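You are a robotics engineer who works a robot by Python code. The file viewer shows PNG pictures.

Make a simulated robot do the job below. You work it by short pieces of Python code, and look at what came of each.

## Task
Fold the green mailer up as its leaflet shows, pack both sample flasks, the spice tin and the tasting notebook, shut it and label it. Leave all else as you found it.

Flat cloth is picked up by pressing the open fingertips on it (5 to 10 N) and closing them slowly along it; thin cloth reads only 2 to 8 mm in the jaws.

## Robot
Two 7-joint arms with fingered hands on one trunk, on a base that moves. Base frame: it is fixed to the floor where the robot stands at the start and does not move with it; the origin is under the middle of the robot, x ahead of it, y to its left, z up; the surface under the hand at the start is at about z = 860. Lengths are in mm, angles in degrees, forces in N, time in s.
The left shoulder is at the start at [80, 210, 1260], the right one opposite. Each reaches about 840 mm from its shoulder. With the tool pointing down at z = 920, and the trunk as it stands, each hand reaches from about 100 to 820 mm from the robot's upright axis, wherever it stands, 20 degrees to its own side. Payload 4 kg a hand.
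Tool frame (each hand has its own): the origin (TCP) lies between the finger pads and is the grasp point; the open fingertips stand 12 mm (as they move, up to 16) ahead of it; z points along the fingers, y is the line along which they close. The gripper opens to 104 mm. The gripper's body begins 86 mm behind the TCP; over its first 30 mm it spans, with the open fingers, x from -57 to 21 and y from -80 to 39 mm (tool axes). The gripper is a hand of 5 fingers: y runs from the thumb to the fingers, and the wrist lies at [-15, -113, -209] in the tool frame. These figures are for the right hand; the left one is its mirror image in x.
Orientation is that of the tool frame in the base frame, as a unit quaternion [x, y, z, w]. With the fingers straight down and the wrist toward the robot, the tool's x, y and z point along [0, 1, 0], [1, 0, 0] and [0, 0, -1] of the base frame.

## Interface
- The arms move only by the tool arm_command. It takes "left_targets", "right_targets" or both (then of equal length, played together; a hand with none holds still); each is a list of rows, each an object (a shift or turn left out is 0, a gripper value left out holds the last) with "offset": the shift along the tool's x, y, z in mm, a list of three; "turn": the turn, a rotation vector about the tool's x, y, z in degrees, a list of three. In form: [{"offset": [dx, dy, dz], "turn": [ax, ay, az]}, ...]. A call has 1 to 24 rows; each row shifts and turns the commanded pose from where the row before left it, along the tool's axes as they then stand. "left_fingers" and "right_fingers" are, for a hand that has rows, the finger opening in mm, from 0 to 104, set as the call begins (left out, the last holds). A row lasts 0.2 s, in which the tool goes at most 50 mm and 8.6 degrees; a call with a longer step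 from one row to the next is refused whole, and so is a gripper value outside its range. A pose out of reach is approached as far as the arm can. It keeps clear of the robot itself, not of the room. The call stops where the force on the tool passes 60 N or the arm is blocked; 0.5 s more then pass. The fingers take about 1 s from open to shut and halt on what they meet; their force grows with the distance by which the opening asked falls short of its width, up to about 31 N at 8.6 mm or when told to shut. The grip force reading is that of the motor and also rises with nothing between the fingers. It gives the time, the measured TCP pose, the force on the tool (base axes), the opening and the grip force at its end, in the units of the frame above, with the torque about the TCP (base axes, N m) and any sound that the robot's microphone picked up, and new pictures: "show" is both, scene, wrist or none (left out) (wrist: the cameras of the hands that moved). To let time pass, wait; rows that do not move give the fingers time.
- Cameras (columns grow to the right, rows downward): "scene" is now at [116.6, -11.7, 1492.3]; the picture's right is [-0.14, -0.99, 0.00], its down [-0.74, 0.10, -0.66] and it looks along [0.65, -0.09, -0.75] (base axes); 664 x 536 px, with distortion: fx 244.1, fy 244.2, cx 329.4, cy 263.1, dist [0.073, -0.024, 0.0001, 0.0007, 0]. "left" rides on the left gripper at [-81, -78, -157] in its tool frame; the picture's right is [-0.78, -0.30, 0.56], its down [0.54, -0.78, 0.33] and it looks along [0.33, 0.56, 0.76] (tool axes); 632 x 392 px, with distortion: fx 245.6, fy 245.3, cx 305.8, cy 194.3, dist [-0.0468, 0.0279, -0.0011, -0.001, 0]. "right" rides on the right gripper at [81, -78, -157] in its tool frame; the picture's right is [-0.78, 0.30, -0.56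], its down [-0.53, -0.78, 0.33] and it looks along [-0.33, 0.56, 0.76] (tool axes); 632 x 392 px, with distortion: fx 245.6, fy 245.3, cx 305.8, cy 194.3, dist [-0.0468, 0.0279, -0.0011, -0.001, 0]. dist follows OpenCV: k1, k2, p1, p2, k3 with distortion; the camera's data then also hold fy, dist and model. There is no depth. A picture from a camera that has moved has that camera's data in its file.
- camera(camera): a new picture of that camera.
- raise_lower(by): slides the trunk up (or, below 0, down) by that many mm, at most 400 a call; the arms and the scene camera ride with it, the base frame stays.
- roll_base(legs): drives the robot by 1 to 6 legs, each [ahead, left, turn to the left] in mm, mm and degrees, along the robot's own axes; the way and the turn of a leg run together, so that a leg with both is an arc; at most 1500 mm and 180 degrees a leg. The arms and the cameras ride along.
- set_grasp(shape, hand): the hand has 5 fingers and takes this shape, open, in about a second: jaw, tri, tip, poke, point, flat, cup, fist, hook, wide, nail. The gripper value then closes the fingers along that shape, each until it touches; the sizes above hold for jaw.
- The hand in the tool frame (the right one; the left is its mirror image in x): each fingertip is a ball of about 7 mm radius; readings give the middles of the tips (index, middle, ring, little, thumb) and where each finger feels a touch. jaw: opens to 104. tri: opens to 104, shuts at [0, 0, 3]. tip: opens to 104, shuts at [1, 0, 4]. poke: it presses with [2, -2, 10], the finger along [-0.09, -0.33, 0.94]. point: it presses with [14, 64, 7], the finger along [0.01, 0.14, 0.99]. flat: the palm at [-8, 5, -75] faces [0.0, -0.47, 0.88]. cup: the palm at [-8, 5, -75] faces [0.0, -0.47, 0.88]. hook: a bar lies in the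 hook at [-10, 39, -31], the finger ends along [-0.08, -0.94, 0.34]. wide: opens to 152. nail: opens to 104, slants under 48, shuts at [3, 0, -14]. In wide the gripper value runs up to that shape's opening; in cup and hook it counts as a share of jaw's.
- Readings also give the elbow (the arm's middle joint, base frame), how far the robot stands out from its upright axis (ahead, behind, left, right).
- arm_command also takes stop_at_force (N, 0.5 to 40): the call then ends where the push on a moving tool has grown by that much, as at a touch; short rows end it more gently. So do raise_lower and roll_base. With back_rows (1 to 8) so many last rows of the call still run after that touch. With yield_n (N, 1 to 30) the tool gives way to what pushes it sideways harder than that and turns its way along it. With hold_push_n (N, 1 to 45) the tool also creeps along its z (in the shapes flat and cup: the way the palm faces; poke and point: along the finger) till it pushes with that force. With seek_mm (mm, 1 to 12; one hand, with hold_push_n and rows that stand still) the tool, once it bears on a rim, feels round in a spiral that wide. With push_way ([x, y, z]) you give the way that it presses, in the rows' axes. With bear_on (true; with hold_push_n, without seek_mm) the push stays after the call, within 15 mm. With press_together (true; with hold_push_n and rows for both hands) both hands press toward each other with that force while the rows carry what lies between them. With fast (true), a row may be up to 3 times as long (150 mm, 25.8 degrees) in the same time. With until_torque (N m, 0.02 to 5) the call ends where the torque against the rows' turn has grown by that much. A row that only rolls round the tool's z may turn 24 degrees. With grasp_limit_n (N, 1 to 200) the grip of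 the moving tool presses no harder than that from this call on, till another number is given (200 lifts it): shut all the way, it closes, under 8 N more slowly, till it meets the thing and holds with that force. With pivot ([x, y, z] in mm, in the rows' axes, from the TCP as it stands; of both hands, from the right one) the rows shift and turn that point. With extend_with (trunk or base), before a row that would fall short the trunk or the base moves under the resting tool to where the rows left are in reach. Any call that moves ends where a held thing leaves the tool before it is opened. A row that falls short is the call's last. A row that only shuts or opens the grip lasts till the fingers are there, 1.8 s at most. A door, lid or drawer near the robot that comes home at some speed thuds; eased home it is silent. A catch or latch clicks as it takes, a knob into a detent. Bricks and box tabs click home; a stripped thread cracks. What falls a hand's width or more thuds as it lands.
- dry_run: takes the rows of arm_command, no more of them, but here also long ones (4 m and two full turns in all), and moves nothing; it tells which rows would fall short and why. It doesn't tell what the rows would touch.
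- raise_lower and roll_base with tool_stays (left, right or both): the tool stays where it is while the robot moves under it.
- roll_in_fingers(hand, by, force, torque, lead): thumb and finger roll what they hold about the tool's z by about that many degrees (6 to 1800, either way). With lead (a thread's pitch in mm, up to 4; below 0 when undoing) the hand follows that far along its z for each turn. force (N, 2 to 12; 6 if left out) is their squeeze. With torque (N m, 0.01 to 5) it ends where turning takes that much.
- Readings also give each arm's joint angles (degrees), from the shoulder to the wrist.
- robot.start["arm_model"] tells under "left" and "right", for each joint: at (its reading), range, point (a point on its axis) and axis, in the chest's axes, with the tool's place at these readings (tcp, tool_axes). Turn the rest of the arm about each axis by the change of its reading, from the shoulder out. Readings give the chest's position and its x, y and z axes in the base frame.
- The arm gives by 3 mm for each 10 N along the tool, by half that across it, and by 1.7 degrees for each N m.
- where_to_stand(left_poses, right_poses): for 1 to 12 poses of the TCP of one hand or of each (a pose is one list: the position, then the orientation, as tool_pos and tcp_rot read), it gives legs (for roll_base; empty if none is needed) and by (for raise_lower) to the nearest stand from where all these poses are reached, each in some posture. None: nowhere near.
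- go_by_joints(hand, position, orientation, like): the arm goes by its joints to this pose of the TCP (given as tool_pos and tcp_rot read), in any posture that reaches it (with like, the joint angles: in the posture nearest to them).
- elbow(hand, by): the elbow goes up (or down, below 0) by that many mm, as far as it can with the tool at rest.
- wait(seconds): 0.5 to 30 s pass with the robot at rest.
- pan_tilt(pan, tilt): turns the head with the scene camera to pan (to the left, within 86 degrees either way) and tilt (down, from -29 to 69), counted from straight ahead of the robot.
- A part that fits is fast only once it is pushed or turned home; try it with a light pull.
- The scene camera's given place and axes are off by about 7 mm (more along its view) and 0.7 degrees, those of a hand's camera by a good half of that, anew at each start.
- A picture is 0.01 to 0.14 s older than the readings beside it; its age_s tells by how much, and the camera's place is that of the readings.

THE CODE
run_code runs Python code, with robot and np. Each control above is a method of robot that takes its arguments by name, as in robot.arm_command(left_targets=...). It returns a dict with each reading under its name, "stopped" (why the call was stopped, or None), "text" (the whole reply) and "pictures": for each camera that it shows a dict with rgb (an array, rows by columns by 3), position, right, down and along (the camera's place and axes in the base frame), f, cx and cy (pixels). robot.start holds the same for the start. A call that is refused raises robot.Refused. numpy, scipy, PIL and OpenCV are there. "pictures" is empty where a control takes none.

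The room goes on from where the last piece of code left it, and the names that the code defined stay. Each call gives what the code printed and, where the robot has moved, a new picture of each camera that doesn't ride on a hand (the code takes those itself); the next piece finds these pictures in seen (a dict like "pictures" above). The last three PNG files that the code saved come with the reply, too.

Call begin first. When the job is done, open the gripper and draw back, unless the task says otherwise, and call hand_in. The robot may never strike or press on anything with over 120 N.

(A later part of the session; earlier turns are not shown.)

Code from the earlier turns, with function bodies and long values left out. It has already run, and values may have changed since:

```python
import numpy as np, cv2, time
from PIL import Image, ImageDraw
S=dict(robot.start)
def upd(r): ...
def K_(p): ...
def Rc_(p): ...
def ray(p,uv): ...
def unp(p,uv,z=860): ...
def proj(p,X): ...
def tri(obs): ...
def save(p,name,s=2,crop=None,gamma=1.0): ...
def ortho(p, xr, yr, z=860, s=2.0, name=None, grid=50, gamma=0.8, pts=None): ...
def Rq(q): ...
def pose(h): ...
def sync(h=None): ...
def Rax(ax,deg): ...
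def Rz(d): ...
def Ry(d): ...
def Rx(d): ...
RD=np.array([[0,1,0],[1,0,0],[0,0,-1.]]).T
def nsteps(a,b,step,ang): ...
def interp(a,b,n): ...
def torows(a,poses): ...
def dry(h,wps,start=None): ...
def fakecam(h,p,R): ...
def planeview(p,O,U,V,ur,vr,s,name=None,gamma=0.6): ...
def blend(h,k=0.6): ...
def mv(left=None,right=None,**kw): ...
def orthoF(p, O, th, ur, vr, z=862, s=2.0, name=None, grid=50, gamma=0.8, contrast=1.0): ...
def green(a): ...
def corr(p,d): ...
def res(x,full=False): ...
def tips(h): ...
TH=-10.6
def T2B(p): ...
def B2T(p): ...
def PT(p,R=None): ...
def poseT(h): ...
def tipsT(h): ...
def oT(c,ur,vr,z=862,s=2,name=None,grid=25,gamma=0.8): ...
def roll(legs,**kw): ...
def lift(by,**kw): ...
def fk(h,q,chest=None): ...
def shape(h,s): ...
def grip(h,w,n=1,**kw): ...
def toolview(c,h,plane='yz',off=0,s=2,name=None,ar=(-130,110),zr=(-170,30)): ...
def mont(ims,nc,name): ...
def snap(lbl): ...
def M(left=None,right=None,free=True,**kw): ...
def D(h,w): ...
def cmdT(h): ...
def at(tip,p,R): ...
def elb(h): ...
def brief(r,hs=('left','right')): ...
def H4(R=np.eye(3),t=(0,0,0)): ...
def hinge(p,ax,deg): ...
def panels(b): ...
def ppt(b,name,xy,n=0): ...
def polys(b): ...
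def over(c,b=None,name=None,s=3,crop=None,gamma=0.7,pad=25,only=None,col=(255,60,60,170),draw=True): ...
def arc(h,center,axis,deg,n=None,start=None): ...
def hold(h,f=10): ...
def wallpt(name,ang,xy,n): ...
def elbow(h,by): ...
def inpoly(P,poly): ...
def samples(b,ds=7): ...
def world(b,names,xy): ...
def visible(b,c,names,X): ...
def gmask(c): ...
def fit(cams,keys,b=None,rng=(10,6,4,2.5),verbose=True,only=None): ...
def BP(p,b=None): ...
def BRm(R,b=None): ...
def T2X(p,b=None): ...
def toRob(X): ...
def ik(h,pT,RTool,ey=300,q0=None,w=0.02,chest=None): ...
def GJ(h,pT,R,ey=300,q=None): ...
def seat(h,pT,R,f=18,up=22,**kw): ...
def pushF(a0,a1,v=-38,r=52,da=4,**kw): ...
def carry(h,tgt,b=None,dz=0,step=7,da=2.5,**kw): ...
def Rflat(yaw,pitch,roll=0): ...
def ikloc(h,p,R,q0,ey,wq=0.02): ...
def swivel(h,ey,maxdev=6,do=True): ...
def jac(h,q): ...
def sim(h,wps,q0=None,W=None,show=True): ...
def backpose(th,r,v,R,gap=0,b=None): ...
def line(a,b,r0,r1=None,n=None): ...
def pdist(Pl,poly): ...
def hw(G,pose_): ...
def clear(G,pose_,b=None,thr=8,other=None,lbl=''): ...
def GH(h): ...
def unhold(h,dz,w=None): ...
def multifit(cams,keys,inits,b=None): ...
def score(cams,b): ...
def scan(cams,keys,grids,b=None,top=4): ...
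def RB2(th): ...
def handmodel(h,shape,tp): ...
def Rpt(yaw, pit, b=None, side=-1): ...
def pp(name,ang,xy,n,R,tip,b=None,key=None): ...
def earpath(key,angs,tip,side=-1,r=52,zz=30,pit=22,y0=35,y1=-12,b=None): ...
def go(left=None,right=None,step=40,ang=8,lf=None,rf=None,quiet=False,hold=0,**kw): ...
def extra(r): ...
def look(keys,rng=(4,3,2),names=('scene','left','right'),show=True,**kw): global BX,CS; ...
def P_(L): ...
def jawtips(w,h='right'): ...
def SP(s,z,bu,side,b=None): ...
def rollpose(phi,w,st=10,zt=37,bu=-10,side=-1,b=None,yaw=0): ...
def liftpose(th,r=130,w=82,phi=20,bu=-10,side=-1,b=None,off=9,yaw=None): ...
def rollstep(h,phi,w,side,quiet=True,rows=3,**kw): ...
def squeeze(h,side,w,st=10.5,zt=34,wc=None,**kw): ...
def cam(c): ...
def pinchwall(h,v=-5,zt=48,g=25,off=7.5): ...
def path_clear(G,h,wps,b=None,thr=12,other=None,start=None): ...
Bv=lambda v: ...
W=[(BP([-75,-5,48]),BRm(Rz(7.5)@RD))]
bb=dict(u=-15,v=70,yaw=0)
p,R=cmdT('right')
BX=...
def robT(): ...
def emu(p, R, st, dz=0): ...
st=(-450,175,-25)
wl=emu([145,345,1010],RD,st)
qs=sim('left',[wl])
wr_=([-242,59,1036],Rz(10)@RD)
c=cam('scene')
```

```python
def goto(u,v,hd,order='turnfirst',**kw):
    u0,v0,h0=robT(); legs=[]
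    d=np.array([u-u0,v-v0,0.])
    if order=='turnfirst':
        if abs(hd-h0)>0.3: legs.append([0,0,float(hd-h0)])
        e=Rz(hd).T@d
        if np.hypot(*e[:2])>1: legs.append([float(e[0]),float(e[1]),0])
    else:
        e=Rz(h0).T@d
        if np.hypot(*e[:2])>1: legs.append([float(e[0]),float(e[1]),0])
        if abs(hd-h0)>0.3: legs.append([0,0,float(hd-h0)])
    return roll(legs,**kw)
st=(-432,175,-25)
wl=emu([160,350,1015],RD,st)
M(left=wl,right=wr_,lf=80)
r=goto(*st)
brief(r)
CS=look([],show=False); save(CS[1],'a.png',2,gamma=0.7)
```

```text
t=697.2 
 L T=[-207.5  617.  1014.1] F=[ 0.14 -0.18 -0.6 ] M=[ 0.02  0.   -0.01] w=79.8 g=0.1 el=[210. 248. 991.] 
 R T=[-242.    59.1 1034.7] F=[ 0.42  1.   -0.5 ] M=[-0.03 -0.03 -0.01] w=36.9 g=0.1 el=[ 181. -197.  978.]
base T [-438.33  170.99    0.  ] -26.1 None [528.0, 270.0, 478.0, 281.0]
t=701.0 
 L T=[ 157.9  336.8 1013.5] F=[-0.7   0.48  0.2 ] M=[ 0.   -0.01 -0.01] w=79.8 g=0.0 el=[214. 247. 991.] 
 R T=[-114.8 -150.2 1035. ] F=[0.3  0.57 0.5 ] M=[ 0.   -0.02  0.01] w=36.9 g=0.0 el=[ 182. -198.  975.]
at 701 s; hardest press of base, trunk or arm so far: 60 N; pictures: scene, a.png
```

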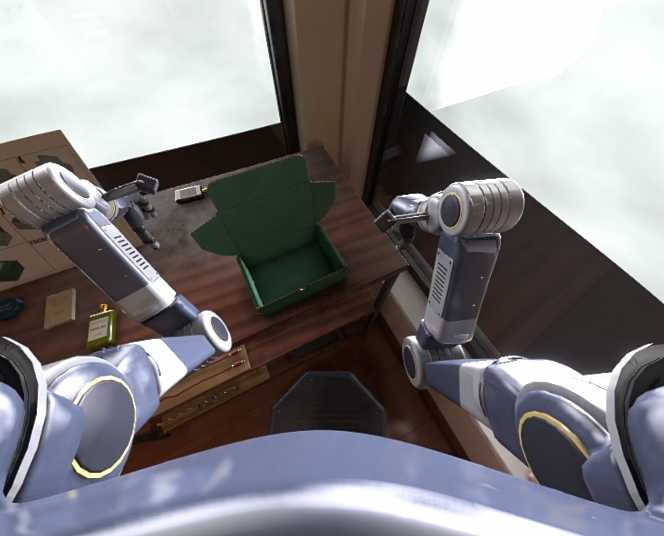

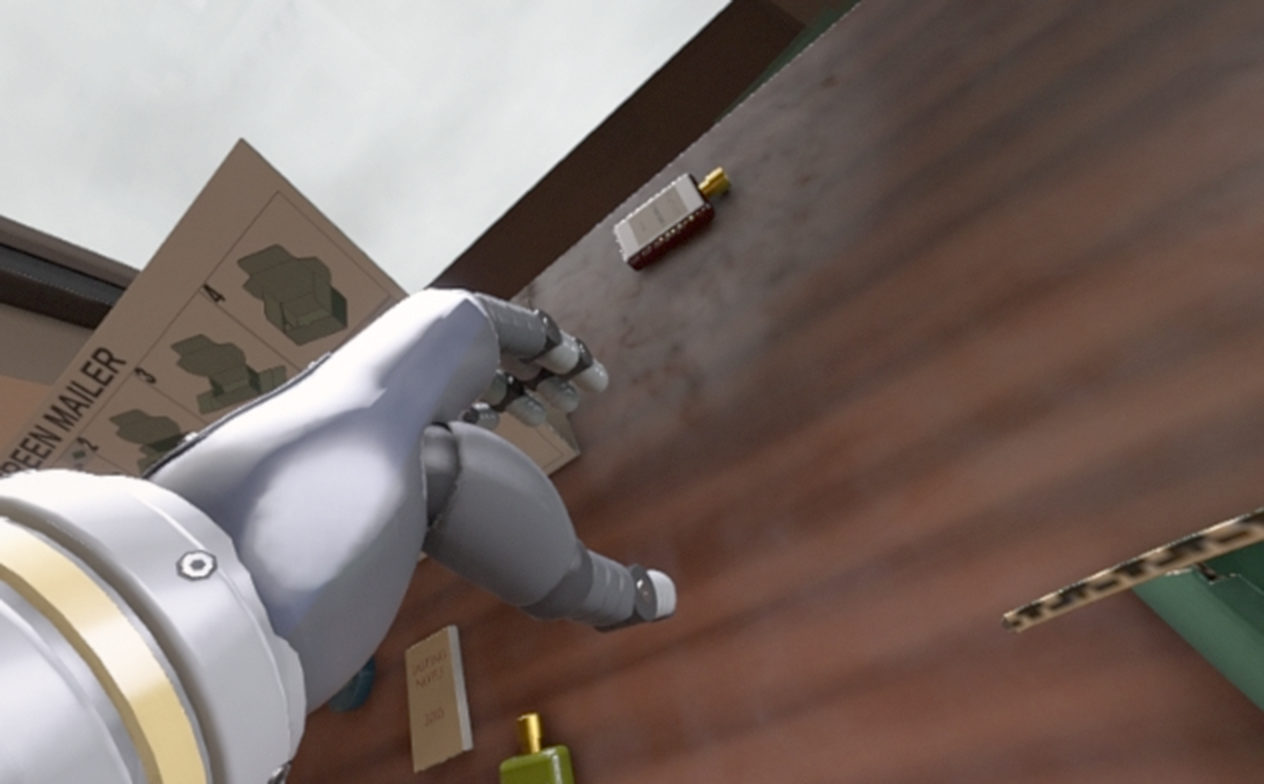

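```python
C1=CS[1]; C0=CS[0]
sim('left',[([350,290,965],RD)])
M(left=([350,290,965],RD))
C2=cam('left'); save(C2,'a.png',2,gamma=0.7)
a=oT(C2,(350,480),(190,350),z=882,s=4,grid=10); b=oT(C1,(350,480),(190,350),z=882,s=4,grid=10)
mont([a,b],2,'b.png')
```

```text
sim [ 18.  54.  12.  54.  -9. -70.  -2.] el [ 301.  280. 1069.] err 0.0
t=702.7 
 L T=[349.8 288.2 964.5] F=[-0.5   0.52  0.4 ] M=[-0.05 -0.01  0.  ] w=79.8 g=0.0 el=[ 303.  278. 1066.]
at 703 s; hardest press of base, trunk or arm so far: 60 N; pictures: scene, a.png, b.png
```

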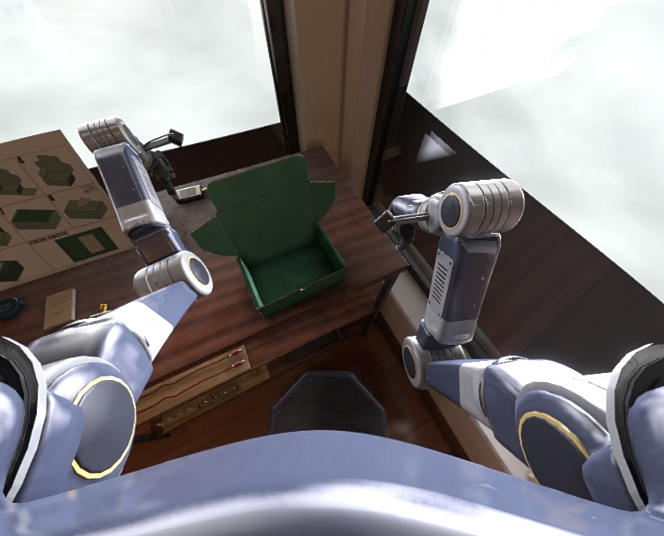

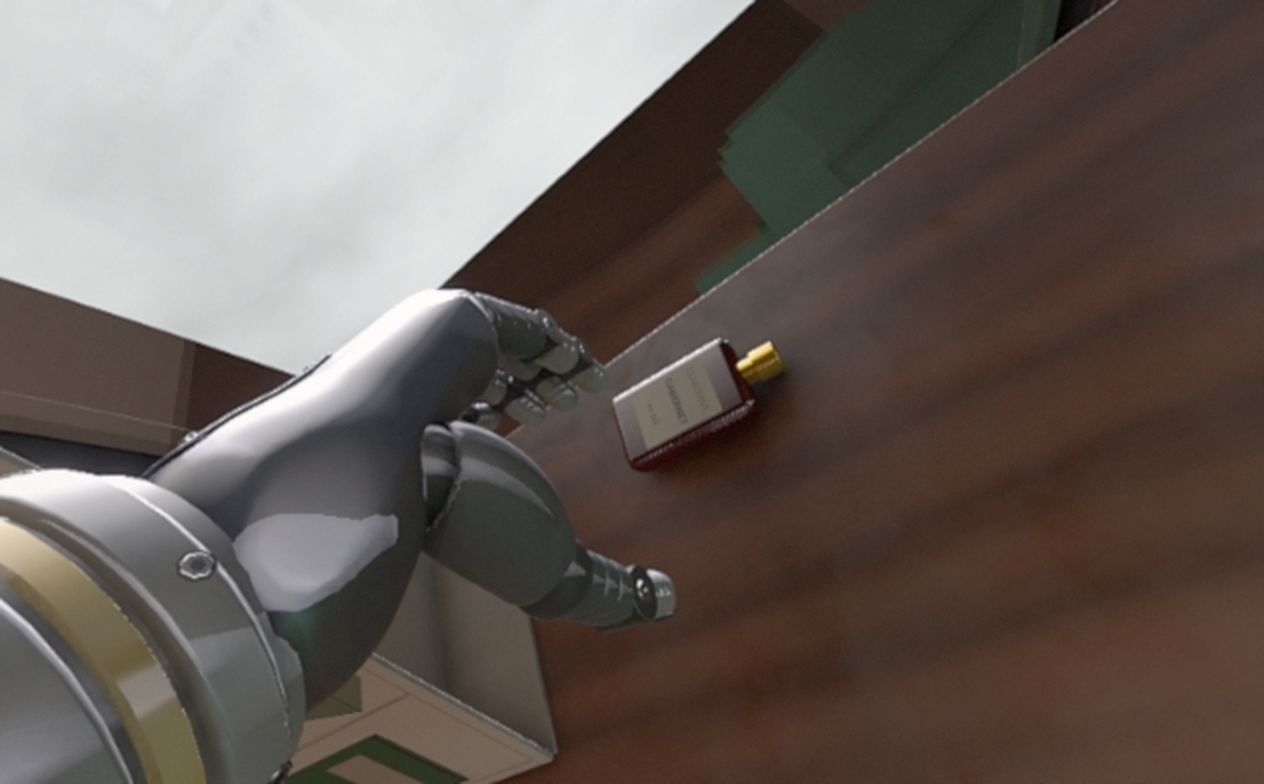

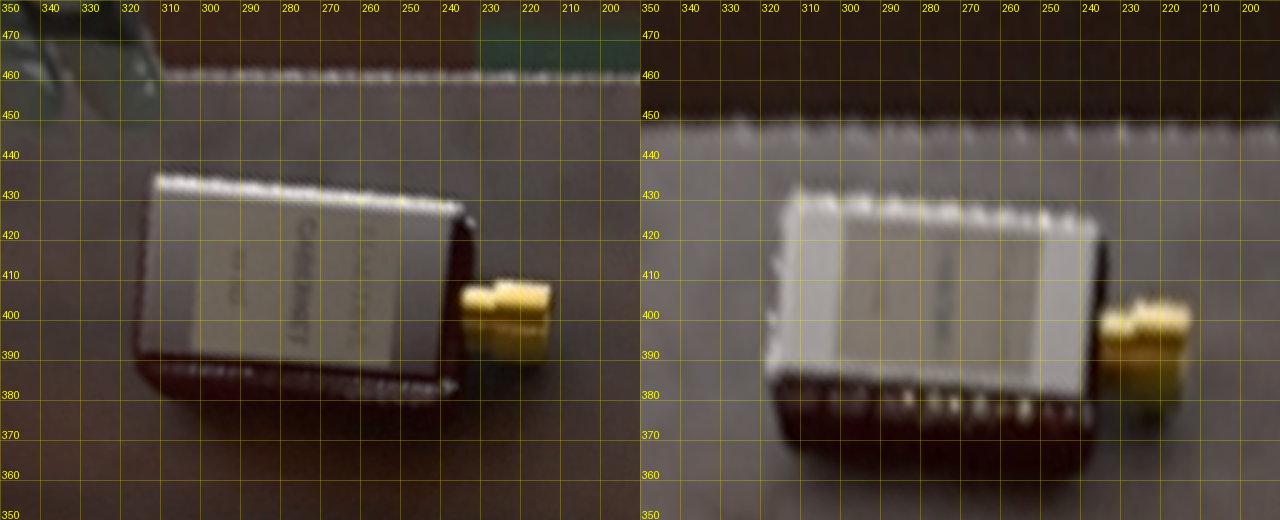

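```python
Rg=Rz(-5.3)@Ry(-2)@RD
lift(-45)
p,R=cmdT('left'); print(p)
wp=[([411,275,925],Rg),([411,275,875],Rg)]
sim('left',wp); D('left',wp)
M(left=wp[0],lf=76)
c=cam('left'); a=oT(c,(350,480),(190,350),z=879,s=4,grid=10); 
tp=tipsT('left'); print(tp.round())
save(c,'a.png',2,gamma=0.7); mont([a],1,'b.png')
```

```text
[147.5, -65.8, 1214.3] [-589.0, 251.0] None
[351.03 289.   920.8 ]
  sim [ 21.  68.  12.  28.  -7. -57.  -7.] el [ 334.  303. 1082.] err 0.0
  sim [ 21.  66.  12.  22.  -7. -49.  -7.] el [ 330.  304. 1074.] err 0.0
left ['every row is in reach']
t=704.8 
 L T=[409.7 276.3 923.7] F=[-0.08 -0.12 -0.5 ] M=[-0.04 -0.01  0.  ] w=77.2 g=0.0 el=[ 333.  299. 1079.]
[[454. 265. 921.]
 [457. 284. 921.]
 [459. 300. 925.]
 [459. 314. 940.]
 [364. 280. 919.]]
at 705 s; hardest press of base, trunk or arm so far: 60 N; pictures: scene, a.png, b.png
```

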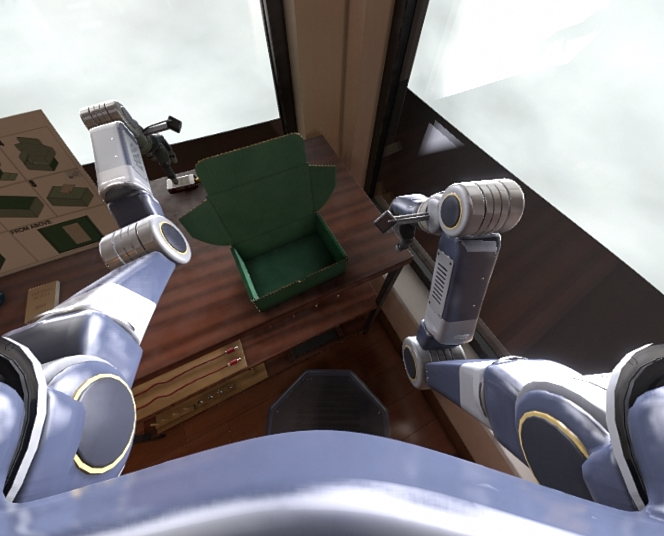

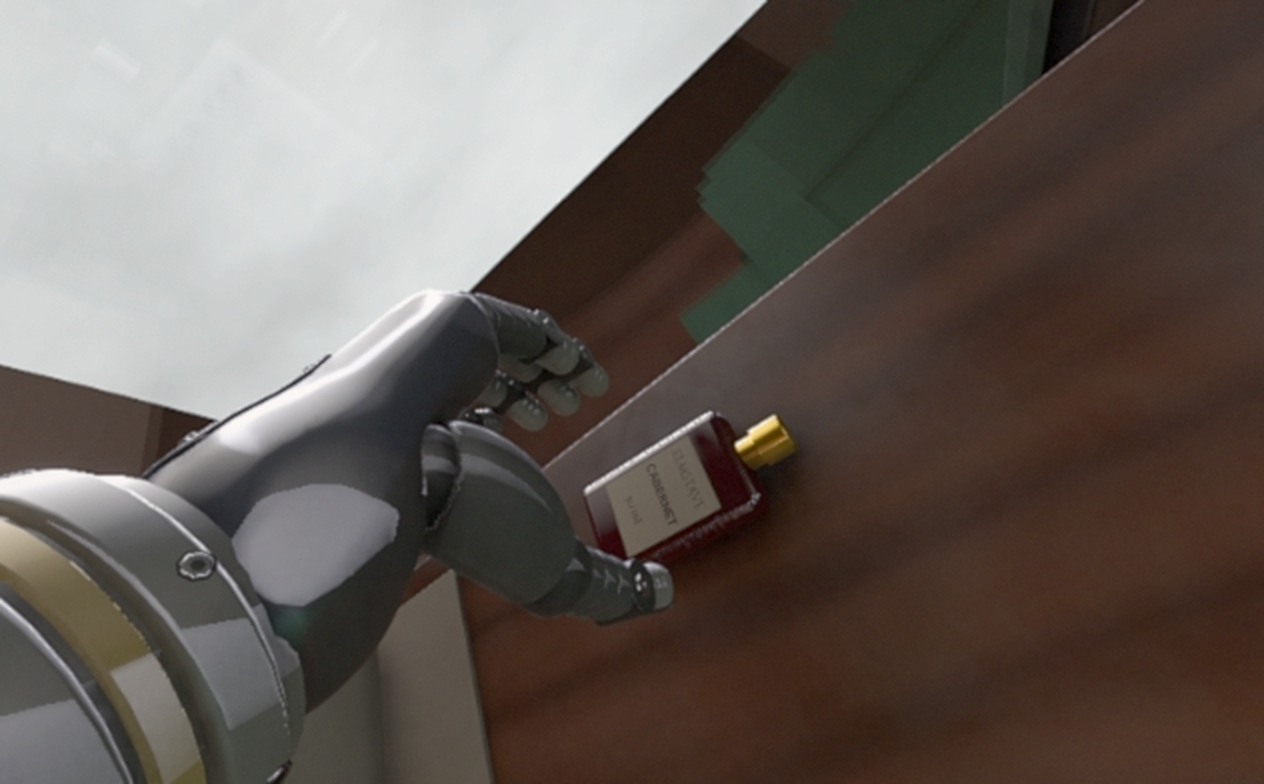

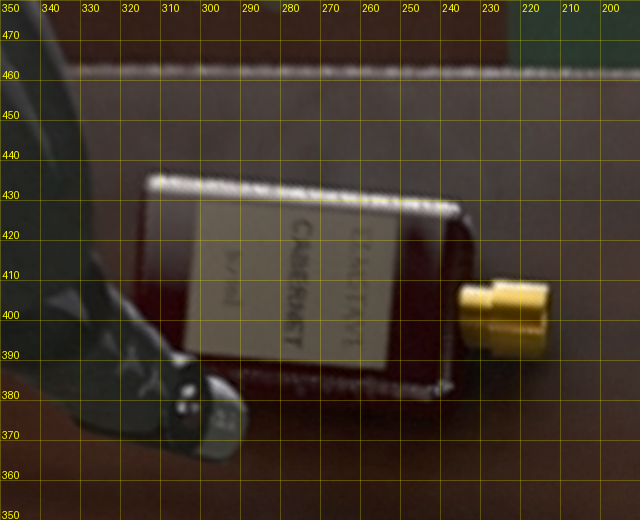

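```python
M(left=([411,275,886],Rg),step=15,stop_at_force=5)
r=M(left=([411,275,868],Rg),step=2,stop_at_force=2.5)
p,R=poseT('left'); print(tipsT('left').round())
sync('left'); p,R=cmdT('left'); M(left=(p+[0,0,1.5],R),free=False,quiet=True)
r=grip('left',0,n=6,grasp_limit_n=15); brief(r,['left']); print(tipsT('left').round())
p,R=cmdT('left'); r=M(left=(p+[-4,0,30],R),step=6,free=False,hold=2)
c=cam('left'); save(c,'a.png',2,gamma=0.7)
```

```text
t=707.3 
 L T=[410.5 273.1 887. ] F=[ 0.09 -0.49  0.7 ] M=[-0.05  0.04  0.  ] w=77.2 g=0.0 el=[ 325.  299. 1070.]
  >> left_touch: [-, -, -, -, [-4.1, -52.1, 11.8]]
t=709.7 STOP:stopped in row 10 (left hand): the force on the tool changed by as much as was asked; the commanded pose now l 
 L T=[411.6 272.9 872.8] F=[ 0.57 -0.3   0.6 ] M=[-0.04  0.03 -0.01] w=77.3 g=0.0 el=[ 331.  301. 1068.]
[[456. 262. 871.]
 [458. 280. 870.]
 [461. 296. 874.]
 [461. 311. 888.]
 [366. 277. 868.]]
  >> left_touch: [[-6.7, 24.2, 3.7], [9.6, 23.2, 3.7], [27.9, 23.2, 0.3], -, [-0.5, -28.1, 3.1]]
t=712.7 
 L T=[410.4 273.4 874.4] F=[-0.04 -0.05  0.  ] M=[-0.    0.01  0.03] w=43.1 g=14.7 el=[ 326.  304. 1069.]
[[439. 265. 871.]
 [440. 282. 872.]
 [441. 298. 875.]
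 [438. 313. 888.]
 [378. 275. 871.]]
  >> left_touch: [[-6.4, 24.0, 4.4], [10.5, 23.0, 4.4], [27.0, 22.8, -0.4], -, [-1.3, -28.1, 2.8]]
t=714.6 
 L T=[408.2 274.9 903.7] F=[-0.09  0.18 -0.87] M=[0.01 0.02 0.02] w=43.2 g=15.4 el=[ 325.  300. 1070.]
at 715 s; hardest press of base, trunk or arm so far: 60 N; pictures: scene, a.png
```

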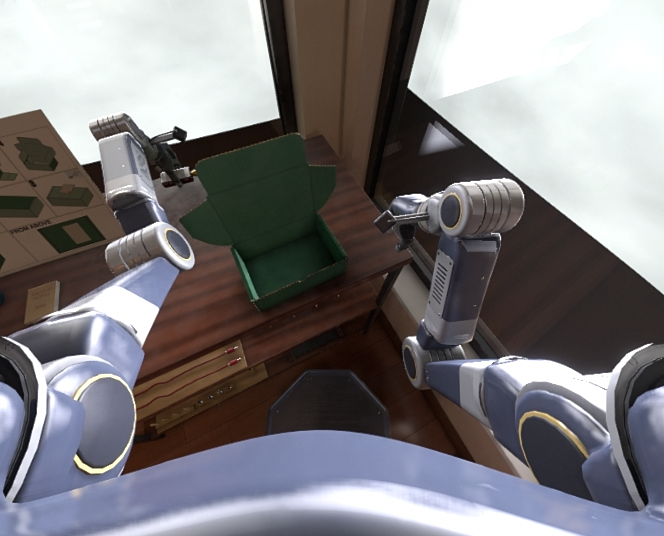

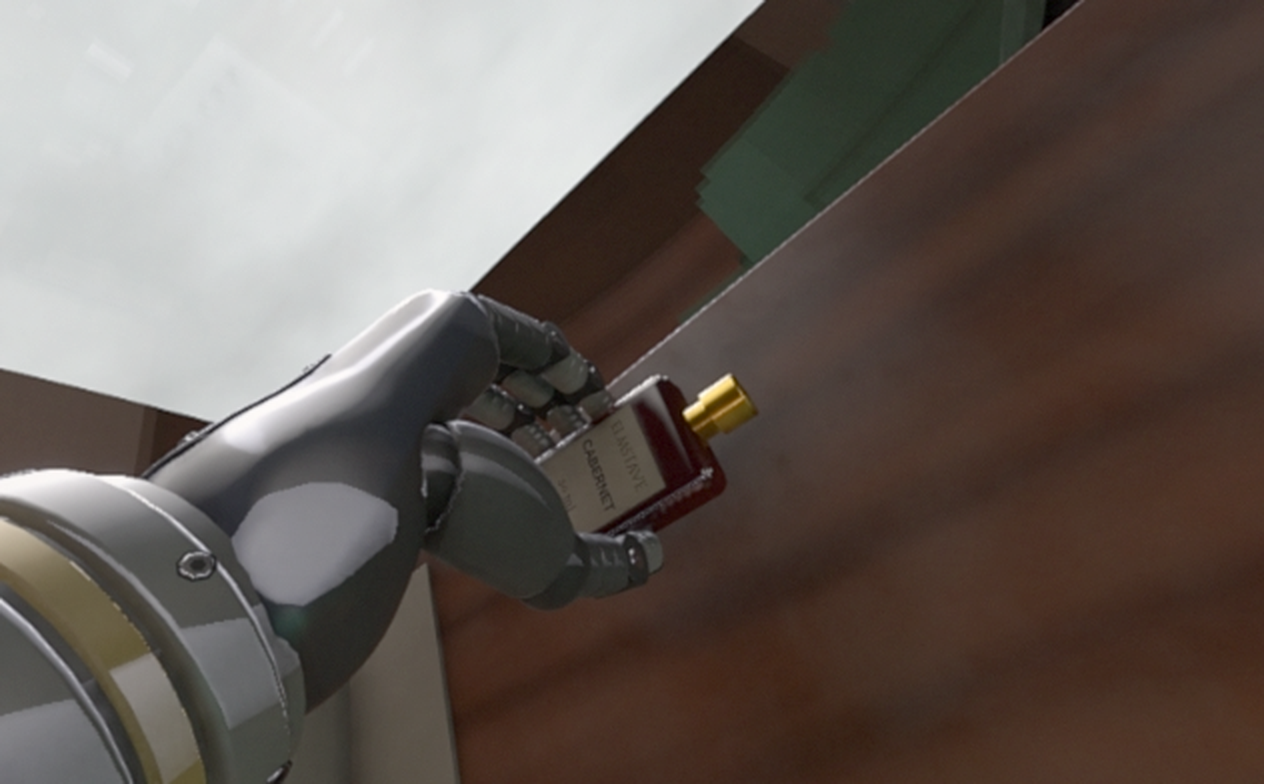

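```python
lift(45)
p,R=cmdT('left')
wp=[([330,310,1000],RD),([170,365,1015],RD)]
sim('left',wp); M(left=wp,step=20)
goto(-650,171,robT()[2])
u,v,hd=robT()
# bring the hand in front before squaring up
r=goto(-650,171,0)
brief(r)
p,R=cmdT('left')
wp=[([-160,330,1010],RD)]
sim('left',wp); M(left=wp,step=20,right=([-260,-20,1036],Rz(10)@RD))
r=goto(-600,110,0); brief(r)
CS=look(['u','v','yaw','lid'])
```

```text
>> left_touch: [[-5.7, 23.4, 4.0], [10.8, 22.8, 3.2], [27.0, 23.0, -0.2], -, [-0.1, -28.0, 2.9]]
[148.8, -65.8, 1257.7] [-634.0, 206.0] None
  sim [ 19.  54.  13.  63.  -8. -78.  -5.] el [ 300.  284. 1063.] err 0.0
  sim [  22.   33.   17.  105.   -2. -100.  -14.] el [221. 261. 996.] err 0.0
  >> left_touch: [[-6.3, 24.3, 3.4], [10.6, 22.8, 3.8], [26.5, 23.4, 0.0], -, [0.4, -28.2, 3.0]]
t=719.3 
 L T=[ 168.3  363.7 1015.9] F=[ 0.1   0.02 -0.4 ] M=[ 0.03  0.03 -0.01] w=43.2 g=15.2 el=[217. 261. 995.]
  >> left_touch: [[-6.0, 24.6, 3.5], [11.6, 22.6, 4.6], [26.9, 23.0, 0.8], -, [-0.1, -28.4, 2.9]]
base T [-650.41  171.28    0.  ] -26.0 None [516.0, 270.0, 508.0, 281.0]
  >> left_touch: [[-6.1, 23.8, 4.0], [11.3, 22.8, 4.3], [26.6, 22.5, -0.6], -, [-0.4, -28.6, 2.9]]
base T [-648.    173.66    0.  ] -0.20000000000000107 None [516.0, 270.0, 507.0, 281.0]
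t=723.4 
 L T=[-188.2  611.5 1014.8] F=[-0.49 -0.09 -1.1 ] M=[-0.02  0.04  0.04] w=43.0 g=14.7 el=[216. 260. 997.] 
 R T=[-217.8   25.4 1035.3] F=[ 0.52 -1.12 -0.1 ] M=[ 0.01 -0.02 -0.01] w=36.9 g=0.1 el=[ 186. -197.  978.]
  sim [  -7.   27.    0.  112.   -5. -102.    5.] el [193. 195. 980.] err 0.0
  >> left_touch: [[-6.1, 24.5, 3.6], [11.5, 23.4, 3.8], [28.0, 23.1, -0.4], -, [-0.3, -28.0, 2.6]]
t=727.4 
 L T=[-159.   329.4 1008.4] F=[-0.36 -0.78 -1.4 ] M=[ 0.   -0.01 -0.05] w=43.0 g=15.2 el=[190. 197. 977.] 
 R T=[-259.8  -20.4 1035.1] F=[-0.39 -0.07  0.  ] M=[ 0.01  0.02 -0.01] w=36.9 g=0.1 el=[ 159. -247.  968.]
  >> left_touch: [[-5.5, 23.7, 4.3], [11.4, 23.2, 3.8], [28.6, 22.8, -0.2], -, [0.1, -28.0, 3.1]]
base T [-598.71  109.23    0.  ] -0.3000000000000007 None [552.0, 270.0, 281.0, 297.0]
t=729.1 
 L T=[-111.3  264.  1009.6] F=[-0.79 -0.15 -1.1 ] M=[-0.01  0.02  0.02] w=43.0 g=15.4 el=[191. 196. 979.] 
 R T=[-212.5  -86.3 1034.6] F=[-0.04  0.2  -0.4 ] M=[ 0.   -0.01  0.03] w=36.9 g=0.1 el=[ 155. -246.  970.]
fit {'u': -14.6, 'v': 74.2, 'yaw': 2.4, 'lid': 3.7} med 0.45 n 1366
at 729 s; hardest press of base, trunk or arm so far: 60 N; pictures: scene, a.png, b.png, c.png
```

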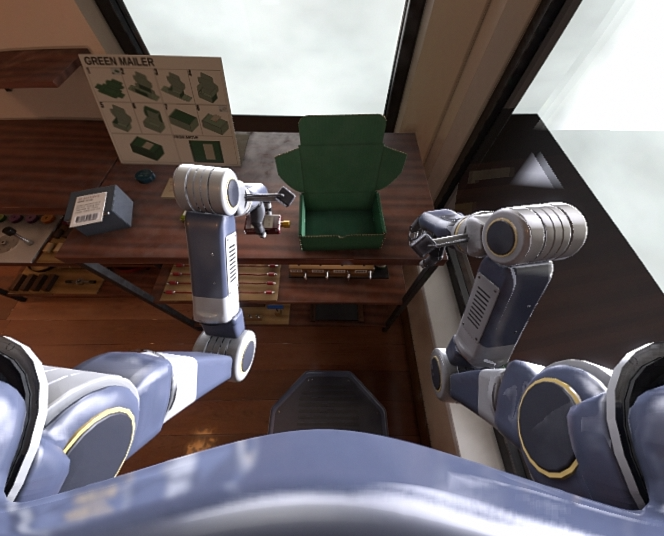

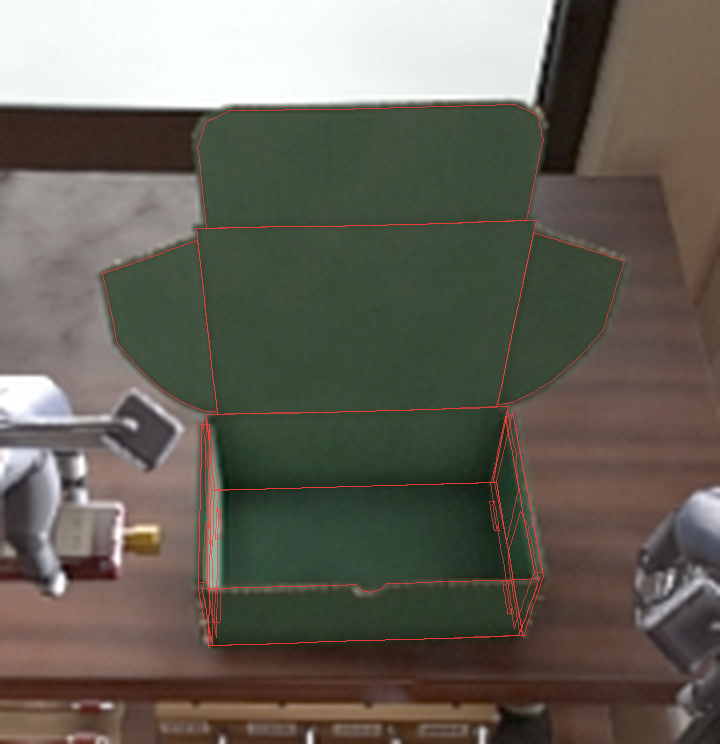

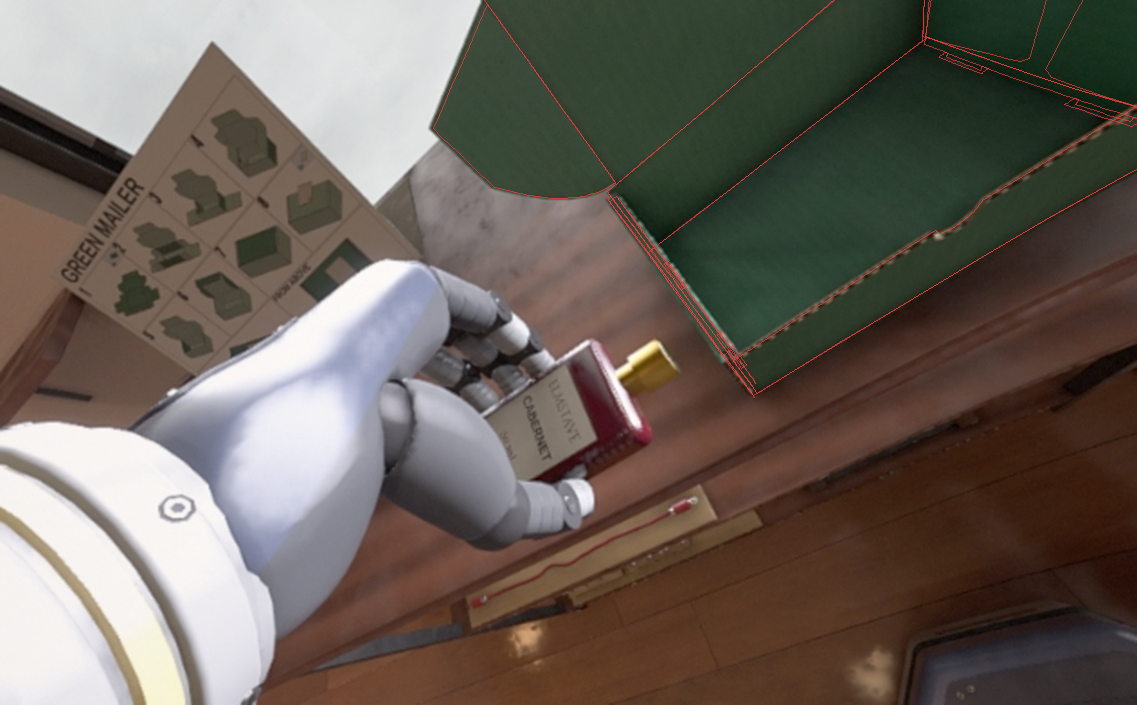

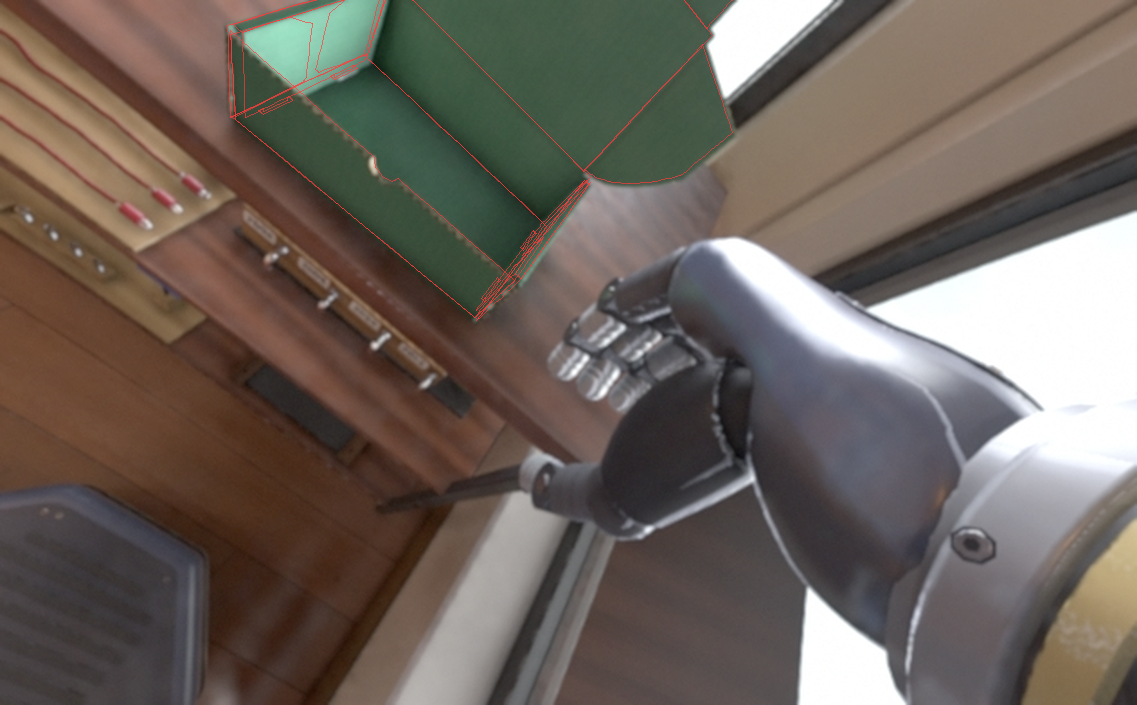

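```python
BX.update(B=87.5,lid=0.8)
Rg=BRm(Ry(-2)@RD); GLh=GH('left')
wp=[(BP([0,42,135]),Rg),(BP([12,42,100]),Rg),(BP([14,42,16]),Rg)]
path_clear(GLh,'left',wp,thr=12); sim('left',wp)
X=np.vstack(list(GLh.values())); print('ymax',(X[:,1]+X[:,3]).max(), 'ymin(z>-62)',(X[:,1]-X[:,3])[X[:,2]>-62].min())
M(left=wp[:2],step=20)
M(left=(BP([14,42,28]),Rg),step=12,stop_at_force=4)
r=M(left=(BP([14,42,10]),Rg),step=2,stop_at_force=2)
print(T2X(poseT('left')[0]))
if r['stopped']:
    grip('left',58,n=4)
    p,R=cmdT('left'); M(left=(p+[-2,0,40],R),step=10)
c=cam('left'); save(c,'a.png',2,gamma=0.7)
```

```text
1 0 middle-lid:6
1 1 index-lid:9 middle-lid:-0 ring-lid:6
2 0 index-lid:8 middle-lid:-1 ring-lid:4
2 1 index-lid:7 middle-B:8 middle-lid:-3 ring-lid:3
2 2 index-B:5 index-lid:6 middle-B:-4 middle-lid:-3 ring-B:2 ring-lid:2
2 3 index-base:3 index-B:4 index-table:6 middle-base:3 middle-B:-5 middle-lid:8 middle-table:6 ring-base:7 ring-B:1 ring-lid:11 ring-table:10 thumb-base:2 thumb-table:4
  sim [-22.  42.  -7.  80. -14. -88.  27.] el [ 252.  142. 1023.] err 0.0
  sim [-21.  40.  -7.  76. -14. -82.  28.] el [ 245.  147. 1017.] err 0.0
  sim [-21.  34.  -7.  68. -16. -68.  33.] el [221. 157. 999.] err 0.0
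ymax 70.16685404982243 ymin(z>-62) -48.884
  >> left_touch: [[-6.1, 24.1, 3.5], [11.2, 22.9, 4.4], [26.5, 23.4, -0.2], -, [-0.1, -27.9, 3.3]]
t=731.7 
 L T=[ -4.  116.6 961.3] F=[ 0.98 -0.33 -1.5 ] M=[ 0.   -0.02 -0.02] w=43.0 g=15.2 el=[ 241.  148. 1015.]
  >> left_touch: [[-5.7, 24.2, 4.0], [11.2, 22.7, 3.3], [27.1, 23.3, 0.4], -, [-1.3, -27.9, 2.5]]
t=735.2 
 L T=[ -3.  119.6 887.7] F=[ 0.53 -0.1  -0.9 ] M=[ 0.01 -0.04  0.02] w=43.2 g=15.1 el=[ 219.  158. 1000.]
  >> left_touch: [[-5.6, 24.1, 3.7], [10.5, 23.1, 2.6], [27.2, 22.8, 0.6], -, [0.5, -27.3, 3.2]]
t=737.3 STOP:stopped in row 8 (left hand): the force on the tool changed by as much as was asked; the commanded pose now li 
 L T=[ -1.9 116.3 877.2] F=[-0.18 -0.14 -0.7 ] M=[-0.04  0.02 -0.03] w=43.2 g=15.0 el=[ 218.  157. 1000.]
[14.42 41.56 17.2 ]
t=740.5 
 L T=[ -2.4 116.  915.9] F=[-0.2  -0.04  0.1 ] M=[ 0.04 -0.02 -0.03] w=57.7 g=0.2 el=[ 228.  155. 1005.]
at 740 s; hardest press of base, trunk or arm so far: 60 N; pictures: scene, a.png
```

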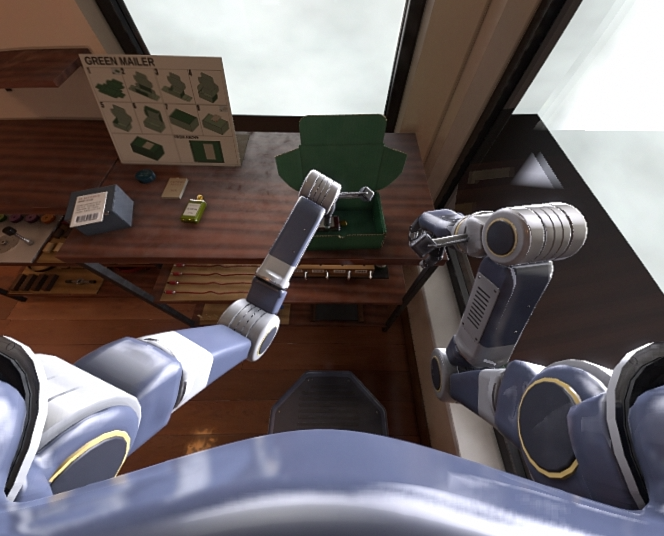

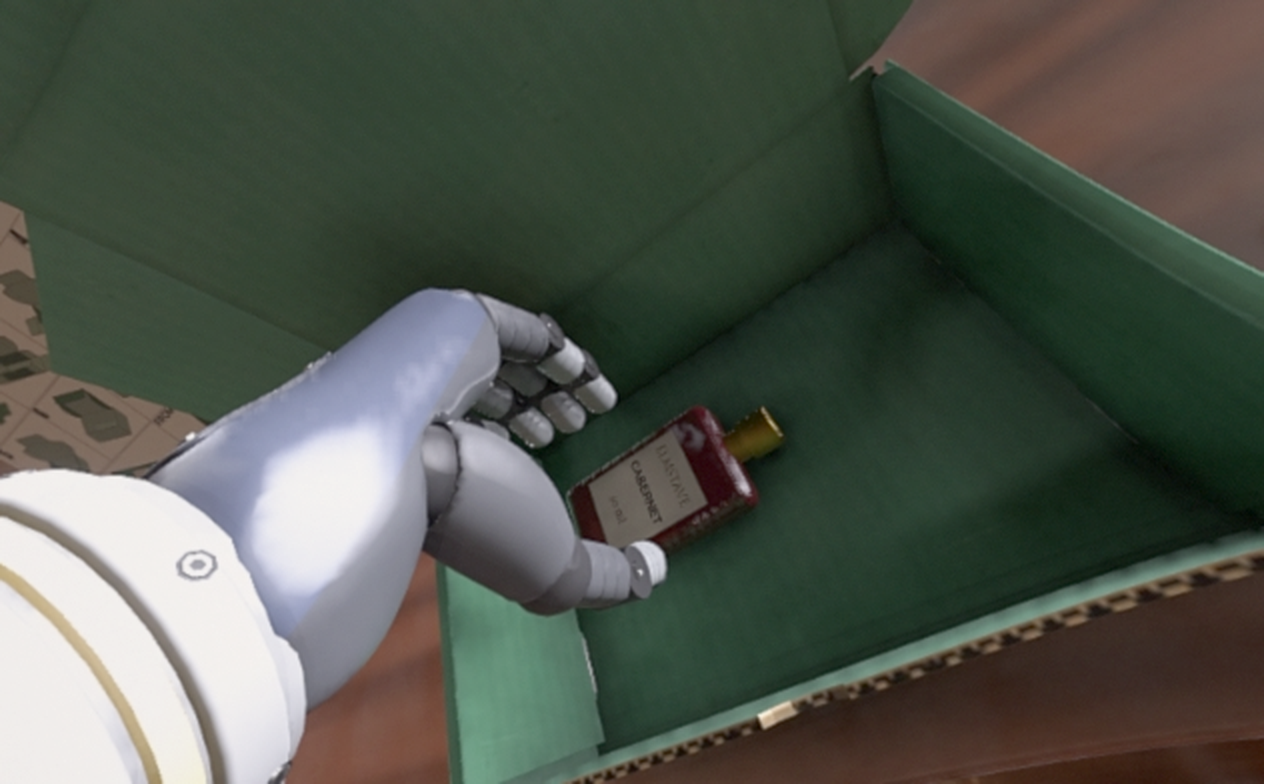

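```python
c=cam('left'); 
def boxview(c,z=20,s=3,name=None): 
    O=T2B(BP([0,0,z])); U=T2B(BP([0,-1,z]))-O; V=T2B(BP([1,0,z]))-O
    a=planeview(c,O,U,V,(-130,130),(-90,90),s); im=Image.fromarray(a); d=ImageDraw.Draw(im,'RGBA')
    for v in range(-120,121,20): d.line([((130-v)*s,0),((130-v)*s,180*s)],fill=(255,255,0,70)); d.text(((130-v)*s+2,2),str(v),fill=(255,255,0))
    for u in range(-80,81,20): d.line([(0,(90-u)*s),(260*s,(90-u)*s)],fill=(255,255,0,70)); d.text((2,(90-u)*s+2),str(u),fill=(255,255,0))
    if name: im.save(name)
    return im
boxview(c,21,3,'a.png')
R90=BRm(Rz(-90)@RD)
wp=[(BP([0,42,110]),BRm(RD)),(BP([-47,50,115]),R90)]
sim('left',wp+[(BP([-47,50,18]),R90),(BP([-10,50,18]),R90)])
G0=handmodel('left','jaw',jawtips(0,'left'))
path_clear(G0,'left',wp+[(BP([-47,50,18]),R90),(BP([-10,50,18]),R90)],thr=8)
```

```text
sim [-22.  41.  -6.  77. -14. -86.  28.] el [ 247.  144. 1019.] err 0.0
  sim [  -6.   48.   -7.   66.   42. -100.  -63.] el [ 286.  192. 1043.] err 0.0
  sim [ -6.  41.  -8.  58.  41. -88. -72.] el [ 259.  195. 1020.] err 0.0
  sim [ -6.  49.  -8.  45.  42. -85. -76.] el [ 290.  191. 1047.] err 0.0
2 3 index-base:4 index-table:6 middle-base:4 middle-table:6 thumb-base:5 thumb-table:7
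3 0 index-base:4 index-table:6 middle-base:4 middle-table:6 thumb-base:5 thumb-table:7
3 1 index-base:4 index-table:6 middle-base:4 middle-table:6 thumb-base:5 thumb-table:7
at 740 s; hardest press of base, trunk or arm so far: 60 N; pictures: a.png
```

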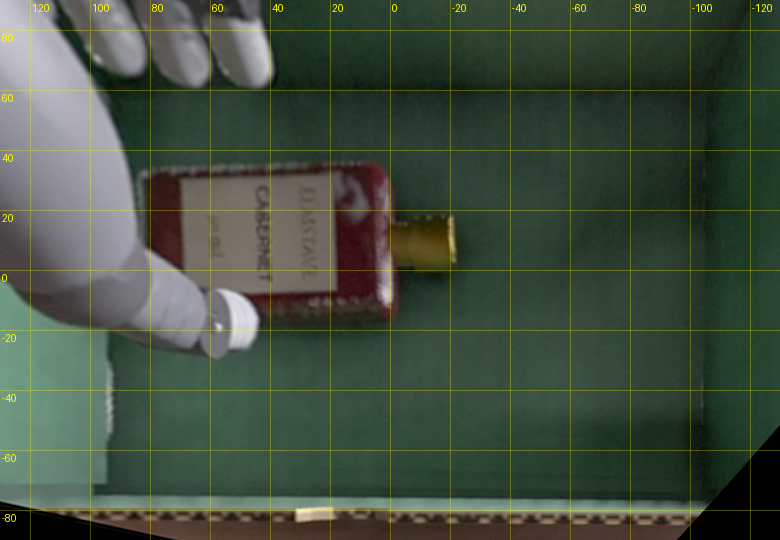

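```python
M(left=(BP([-5,42,112]),BRm(RD)),lf=2,step=20,quiet=True)
M(left=(BP([-50,48,115]),R90))
r=M(left=(BP([-50,48,20]),R90),step=12,stop_at_force=2.5)
if not r['stopped']:
    r=M(left=(BP([-12,48,20]),R90),step=4,stop_at_force=3)
p,R=cmdT('left'); pl=T2X(p)
M(left=[(BP([pl[0]-8,48,22]),R90),(BP([-30,48,120]),R90)],step=15)
c=cam('left'); boxview(c,21,3,'a.png'); save(c,'b.png',2,gamma=0.7)
```

```text
t=744.8 
 L T=[-69.1 122.3 975. ] F=[0.  0.  0.3] M=[0.02 0.02 0.01] w=0.0 g=15.2 el=[ 283.  191. 1039.]
t=749.1 
 L T=[-65.4 119.7 880. ] F=[ 0.68 -0.38  0.  ] M=[-0.02 -0.01 -0.02] w=0.0 g=15.1 el=[ 254.  195. 1014.]
  >> left_touch: [-, -, [35.0, 7.9, -2.4], -, -]
t=751.6 
 L T=[-30.1 121.2 880.5] F=[-0.24 -0.35 -0.7 ] M=[ 0.01 -0.02 -0.01] w=0.0 g=14.8 el=[ 286.  196. 1042.]
t=753.6 
 L T=[-46.3 120.4 980.4] F=[ 0.6 -0.5  0.2] M=[-0.01 -0.01  0.04] w=0.0 g=14.5 el=[ 298.  191. 1057.]
at 754 s; hardest press of base, trunk or arm so far: 60 N; pictures: scene, a.png, b.png
```

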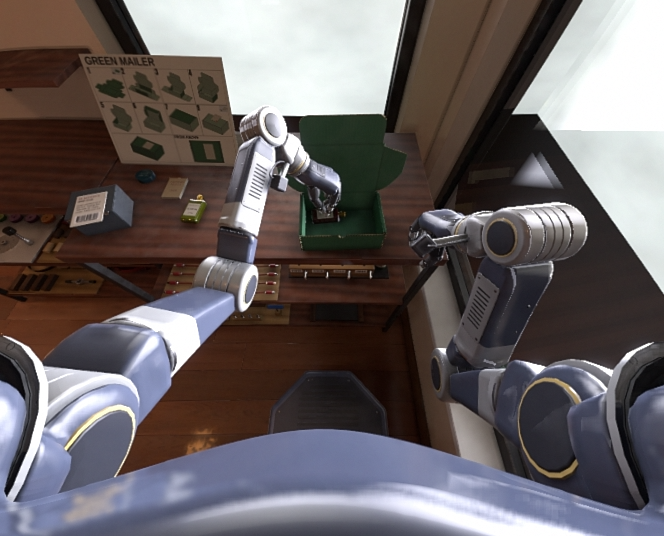

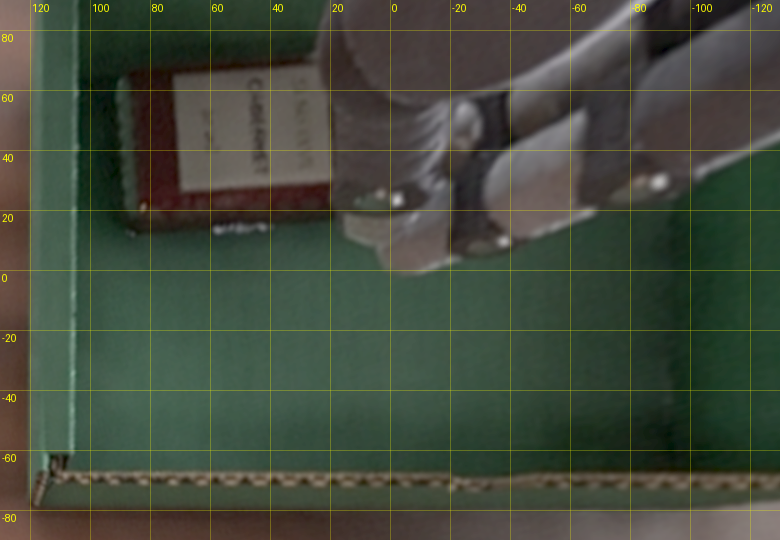

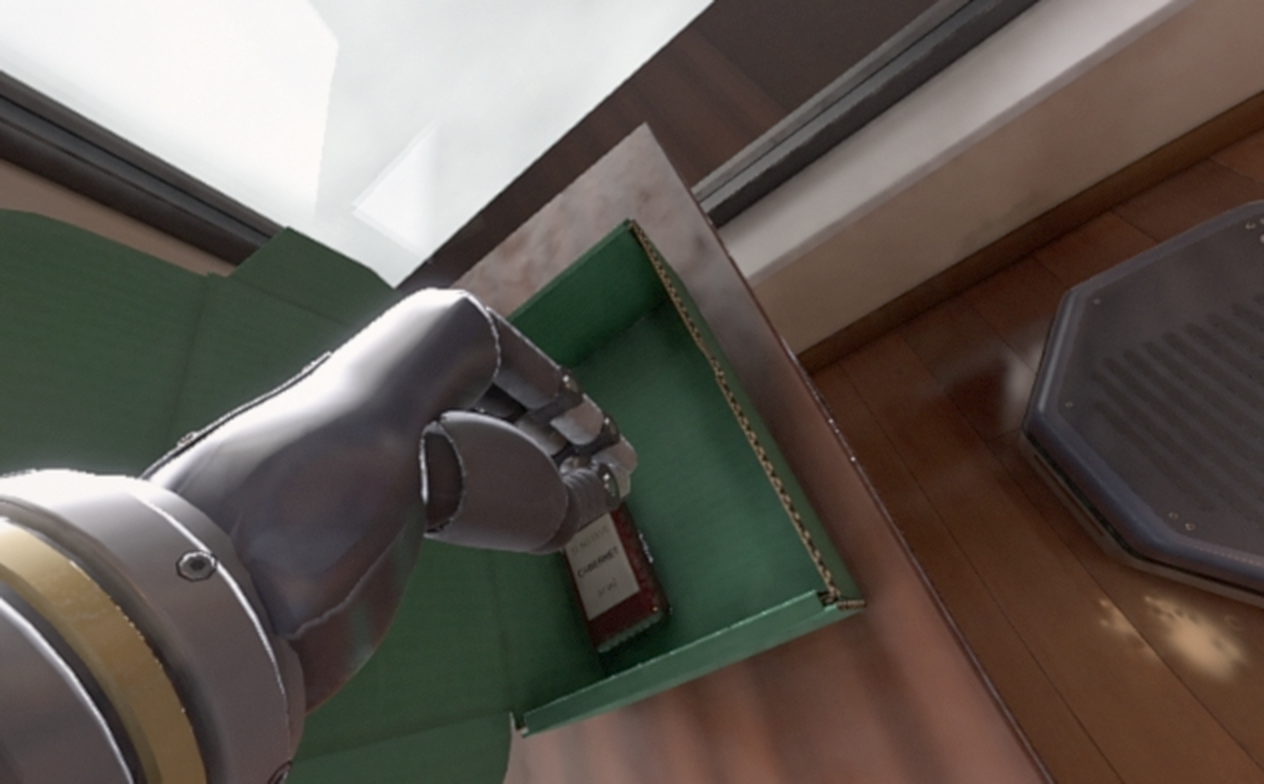

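```python
M(left=([-70,190,1010],Rz(-88)@RD),lf=78)
r=roll([[0,350,0],[60,0,0]]); brief(r)
CS=look([],show=False)
a=oT(CS[1],(-40,160),(480,620),z=880,s=4,grid=10); b=oT(CS[0],(-40,160),(480,620),z=880,s=4,grid=10)
mont([a,b],2,'b.png'); save(CS[1],'a.png',2,gamma=0.7)
```

```text
t=754.6 
 L T=[ -69.6  191.2 1009.1] F=[-0.09  0.49  0.1 ] M=[0.   0.03 0.01] w=80.8 g=0.0 el=[ 289.  218. 1048.]
base T [-536.97  458.85    0.  ] -0.7000000000000011 None [595.0, 270.0, 277.0, 297.0]
t=758.1 
 L T=[  -4.3  536.2 1010.9] F=[ 0.31 -0.55  0.3 ] M=[ 0.03  0.01 -0.01] w=81.0 g=0.1 el=[ 294.  217. 1046.] 
 R T=[-148.9  261.5 1036.1] F=[ 0.58 -0.4   0.8 ] M=[-0.02 -0.02 -0.03] w=36.9 g=0.1 el=[ 158. -248.  971.]
at 758 s; hardest press of base, trunk or arm so far: 60 N; pictures: scene, b.png, a.png
```

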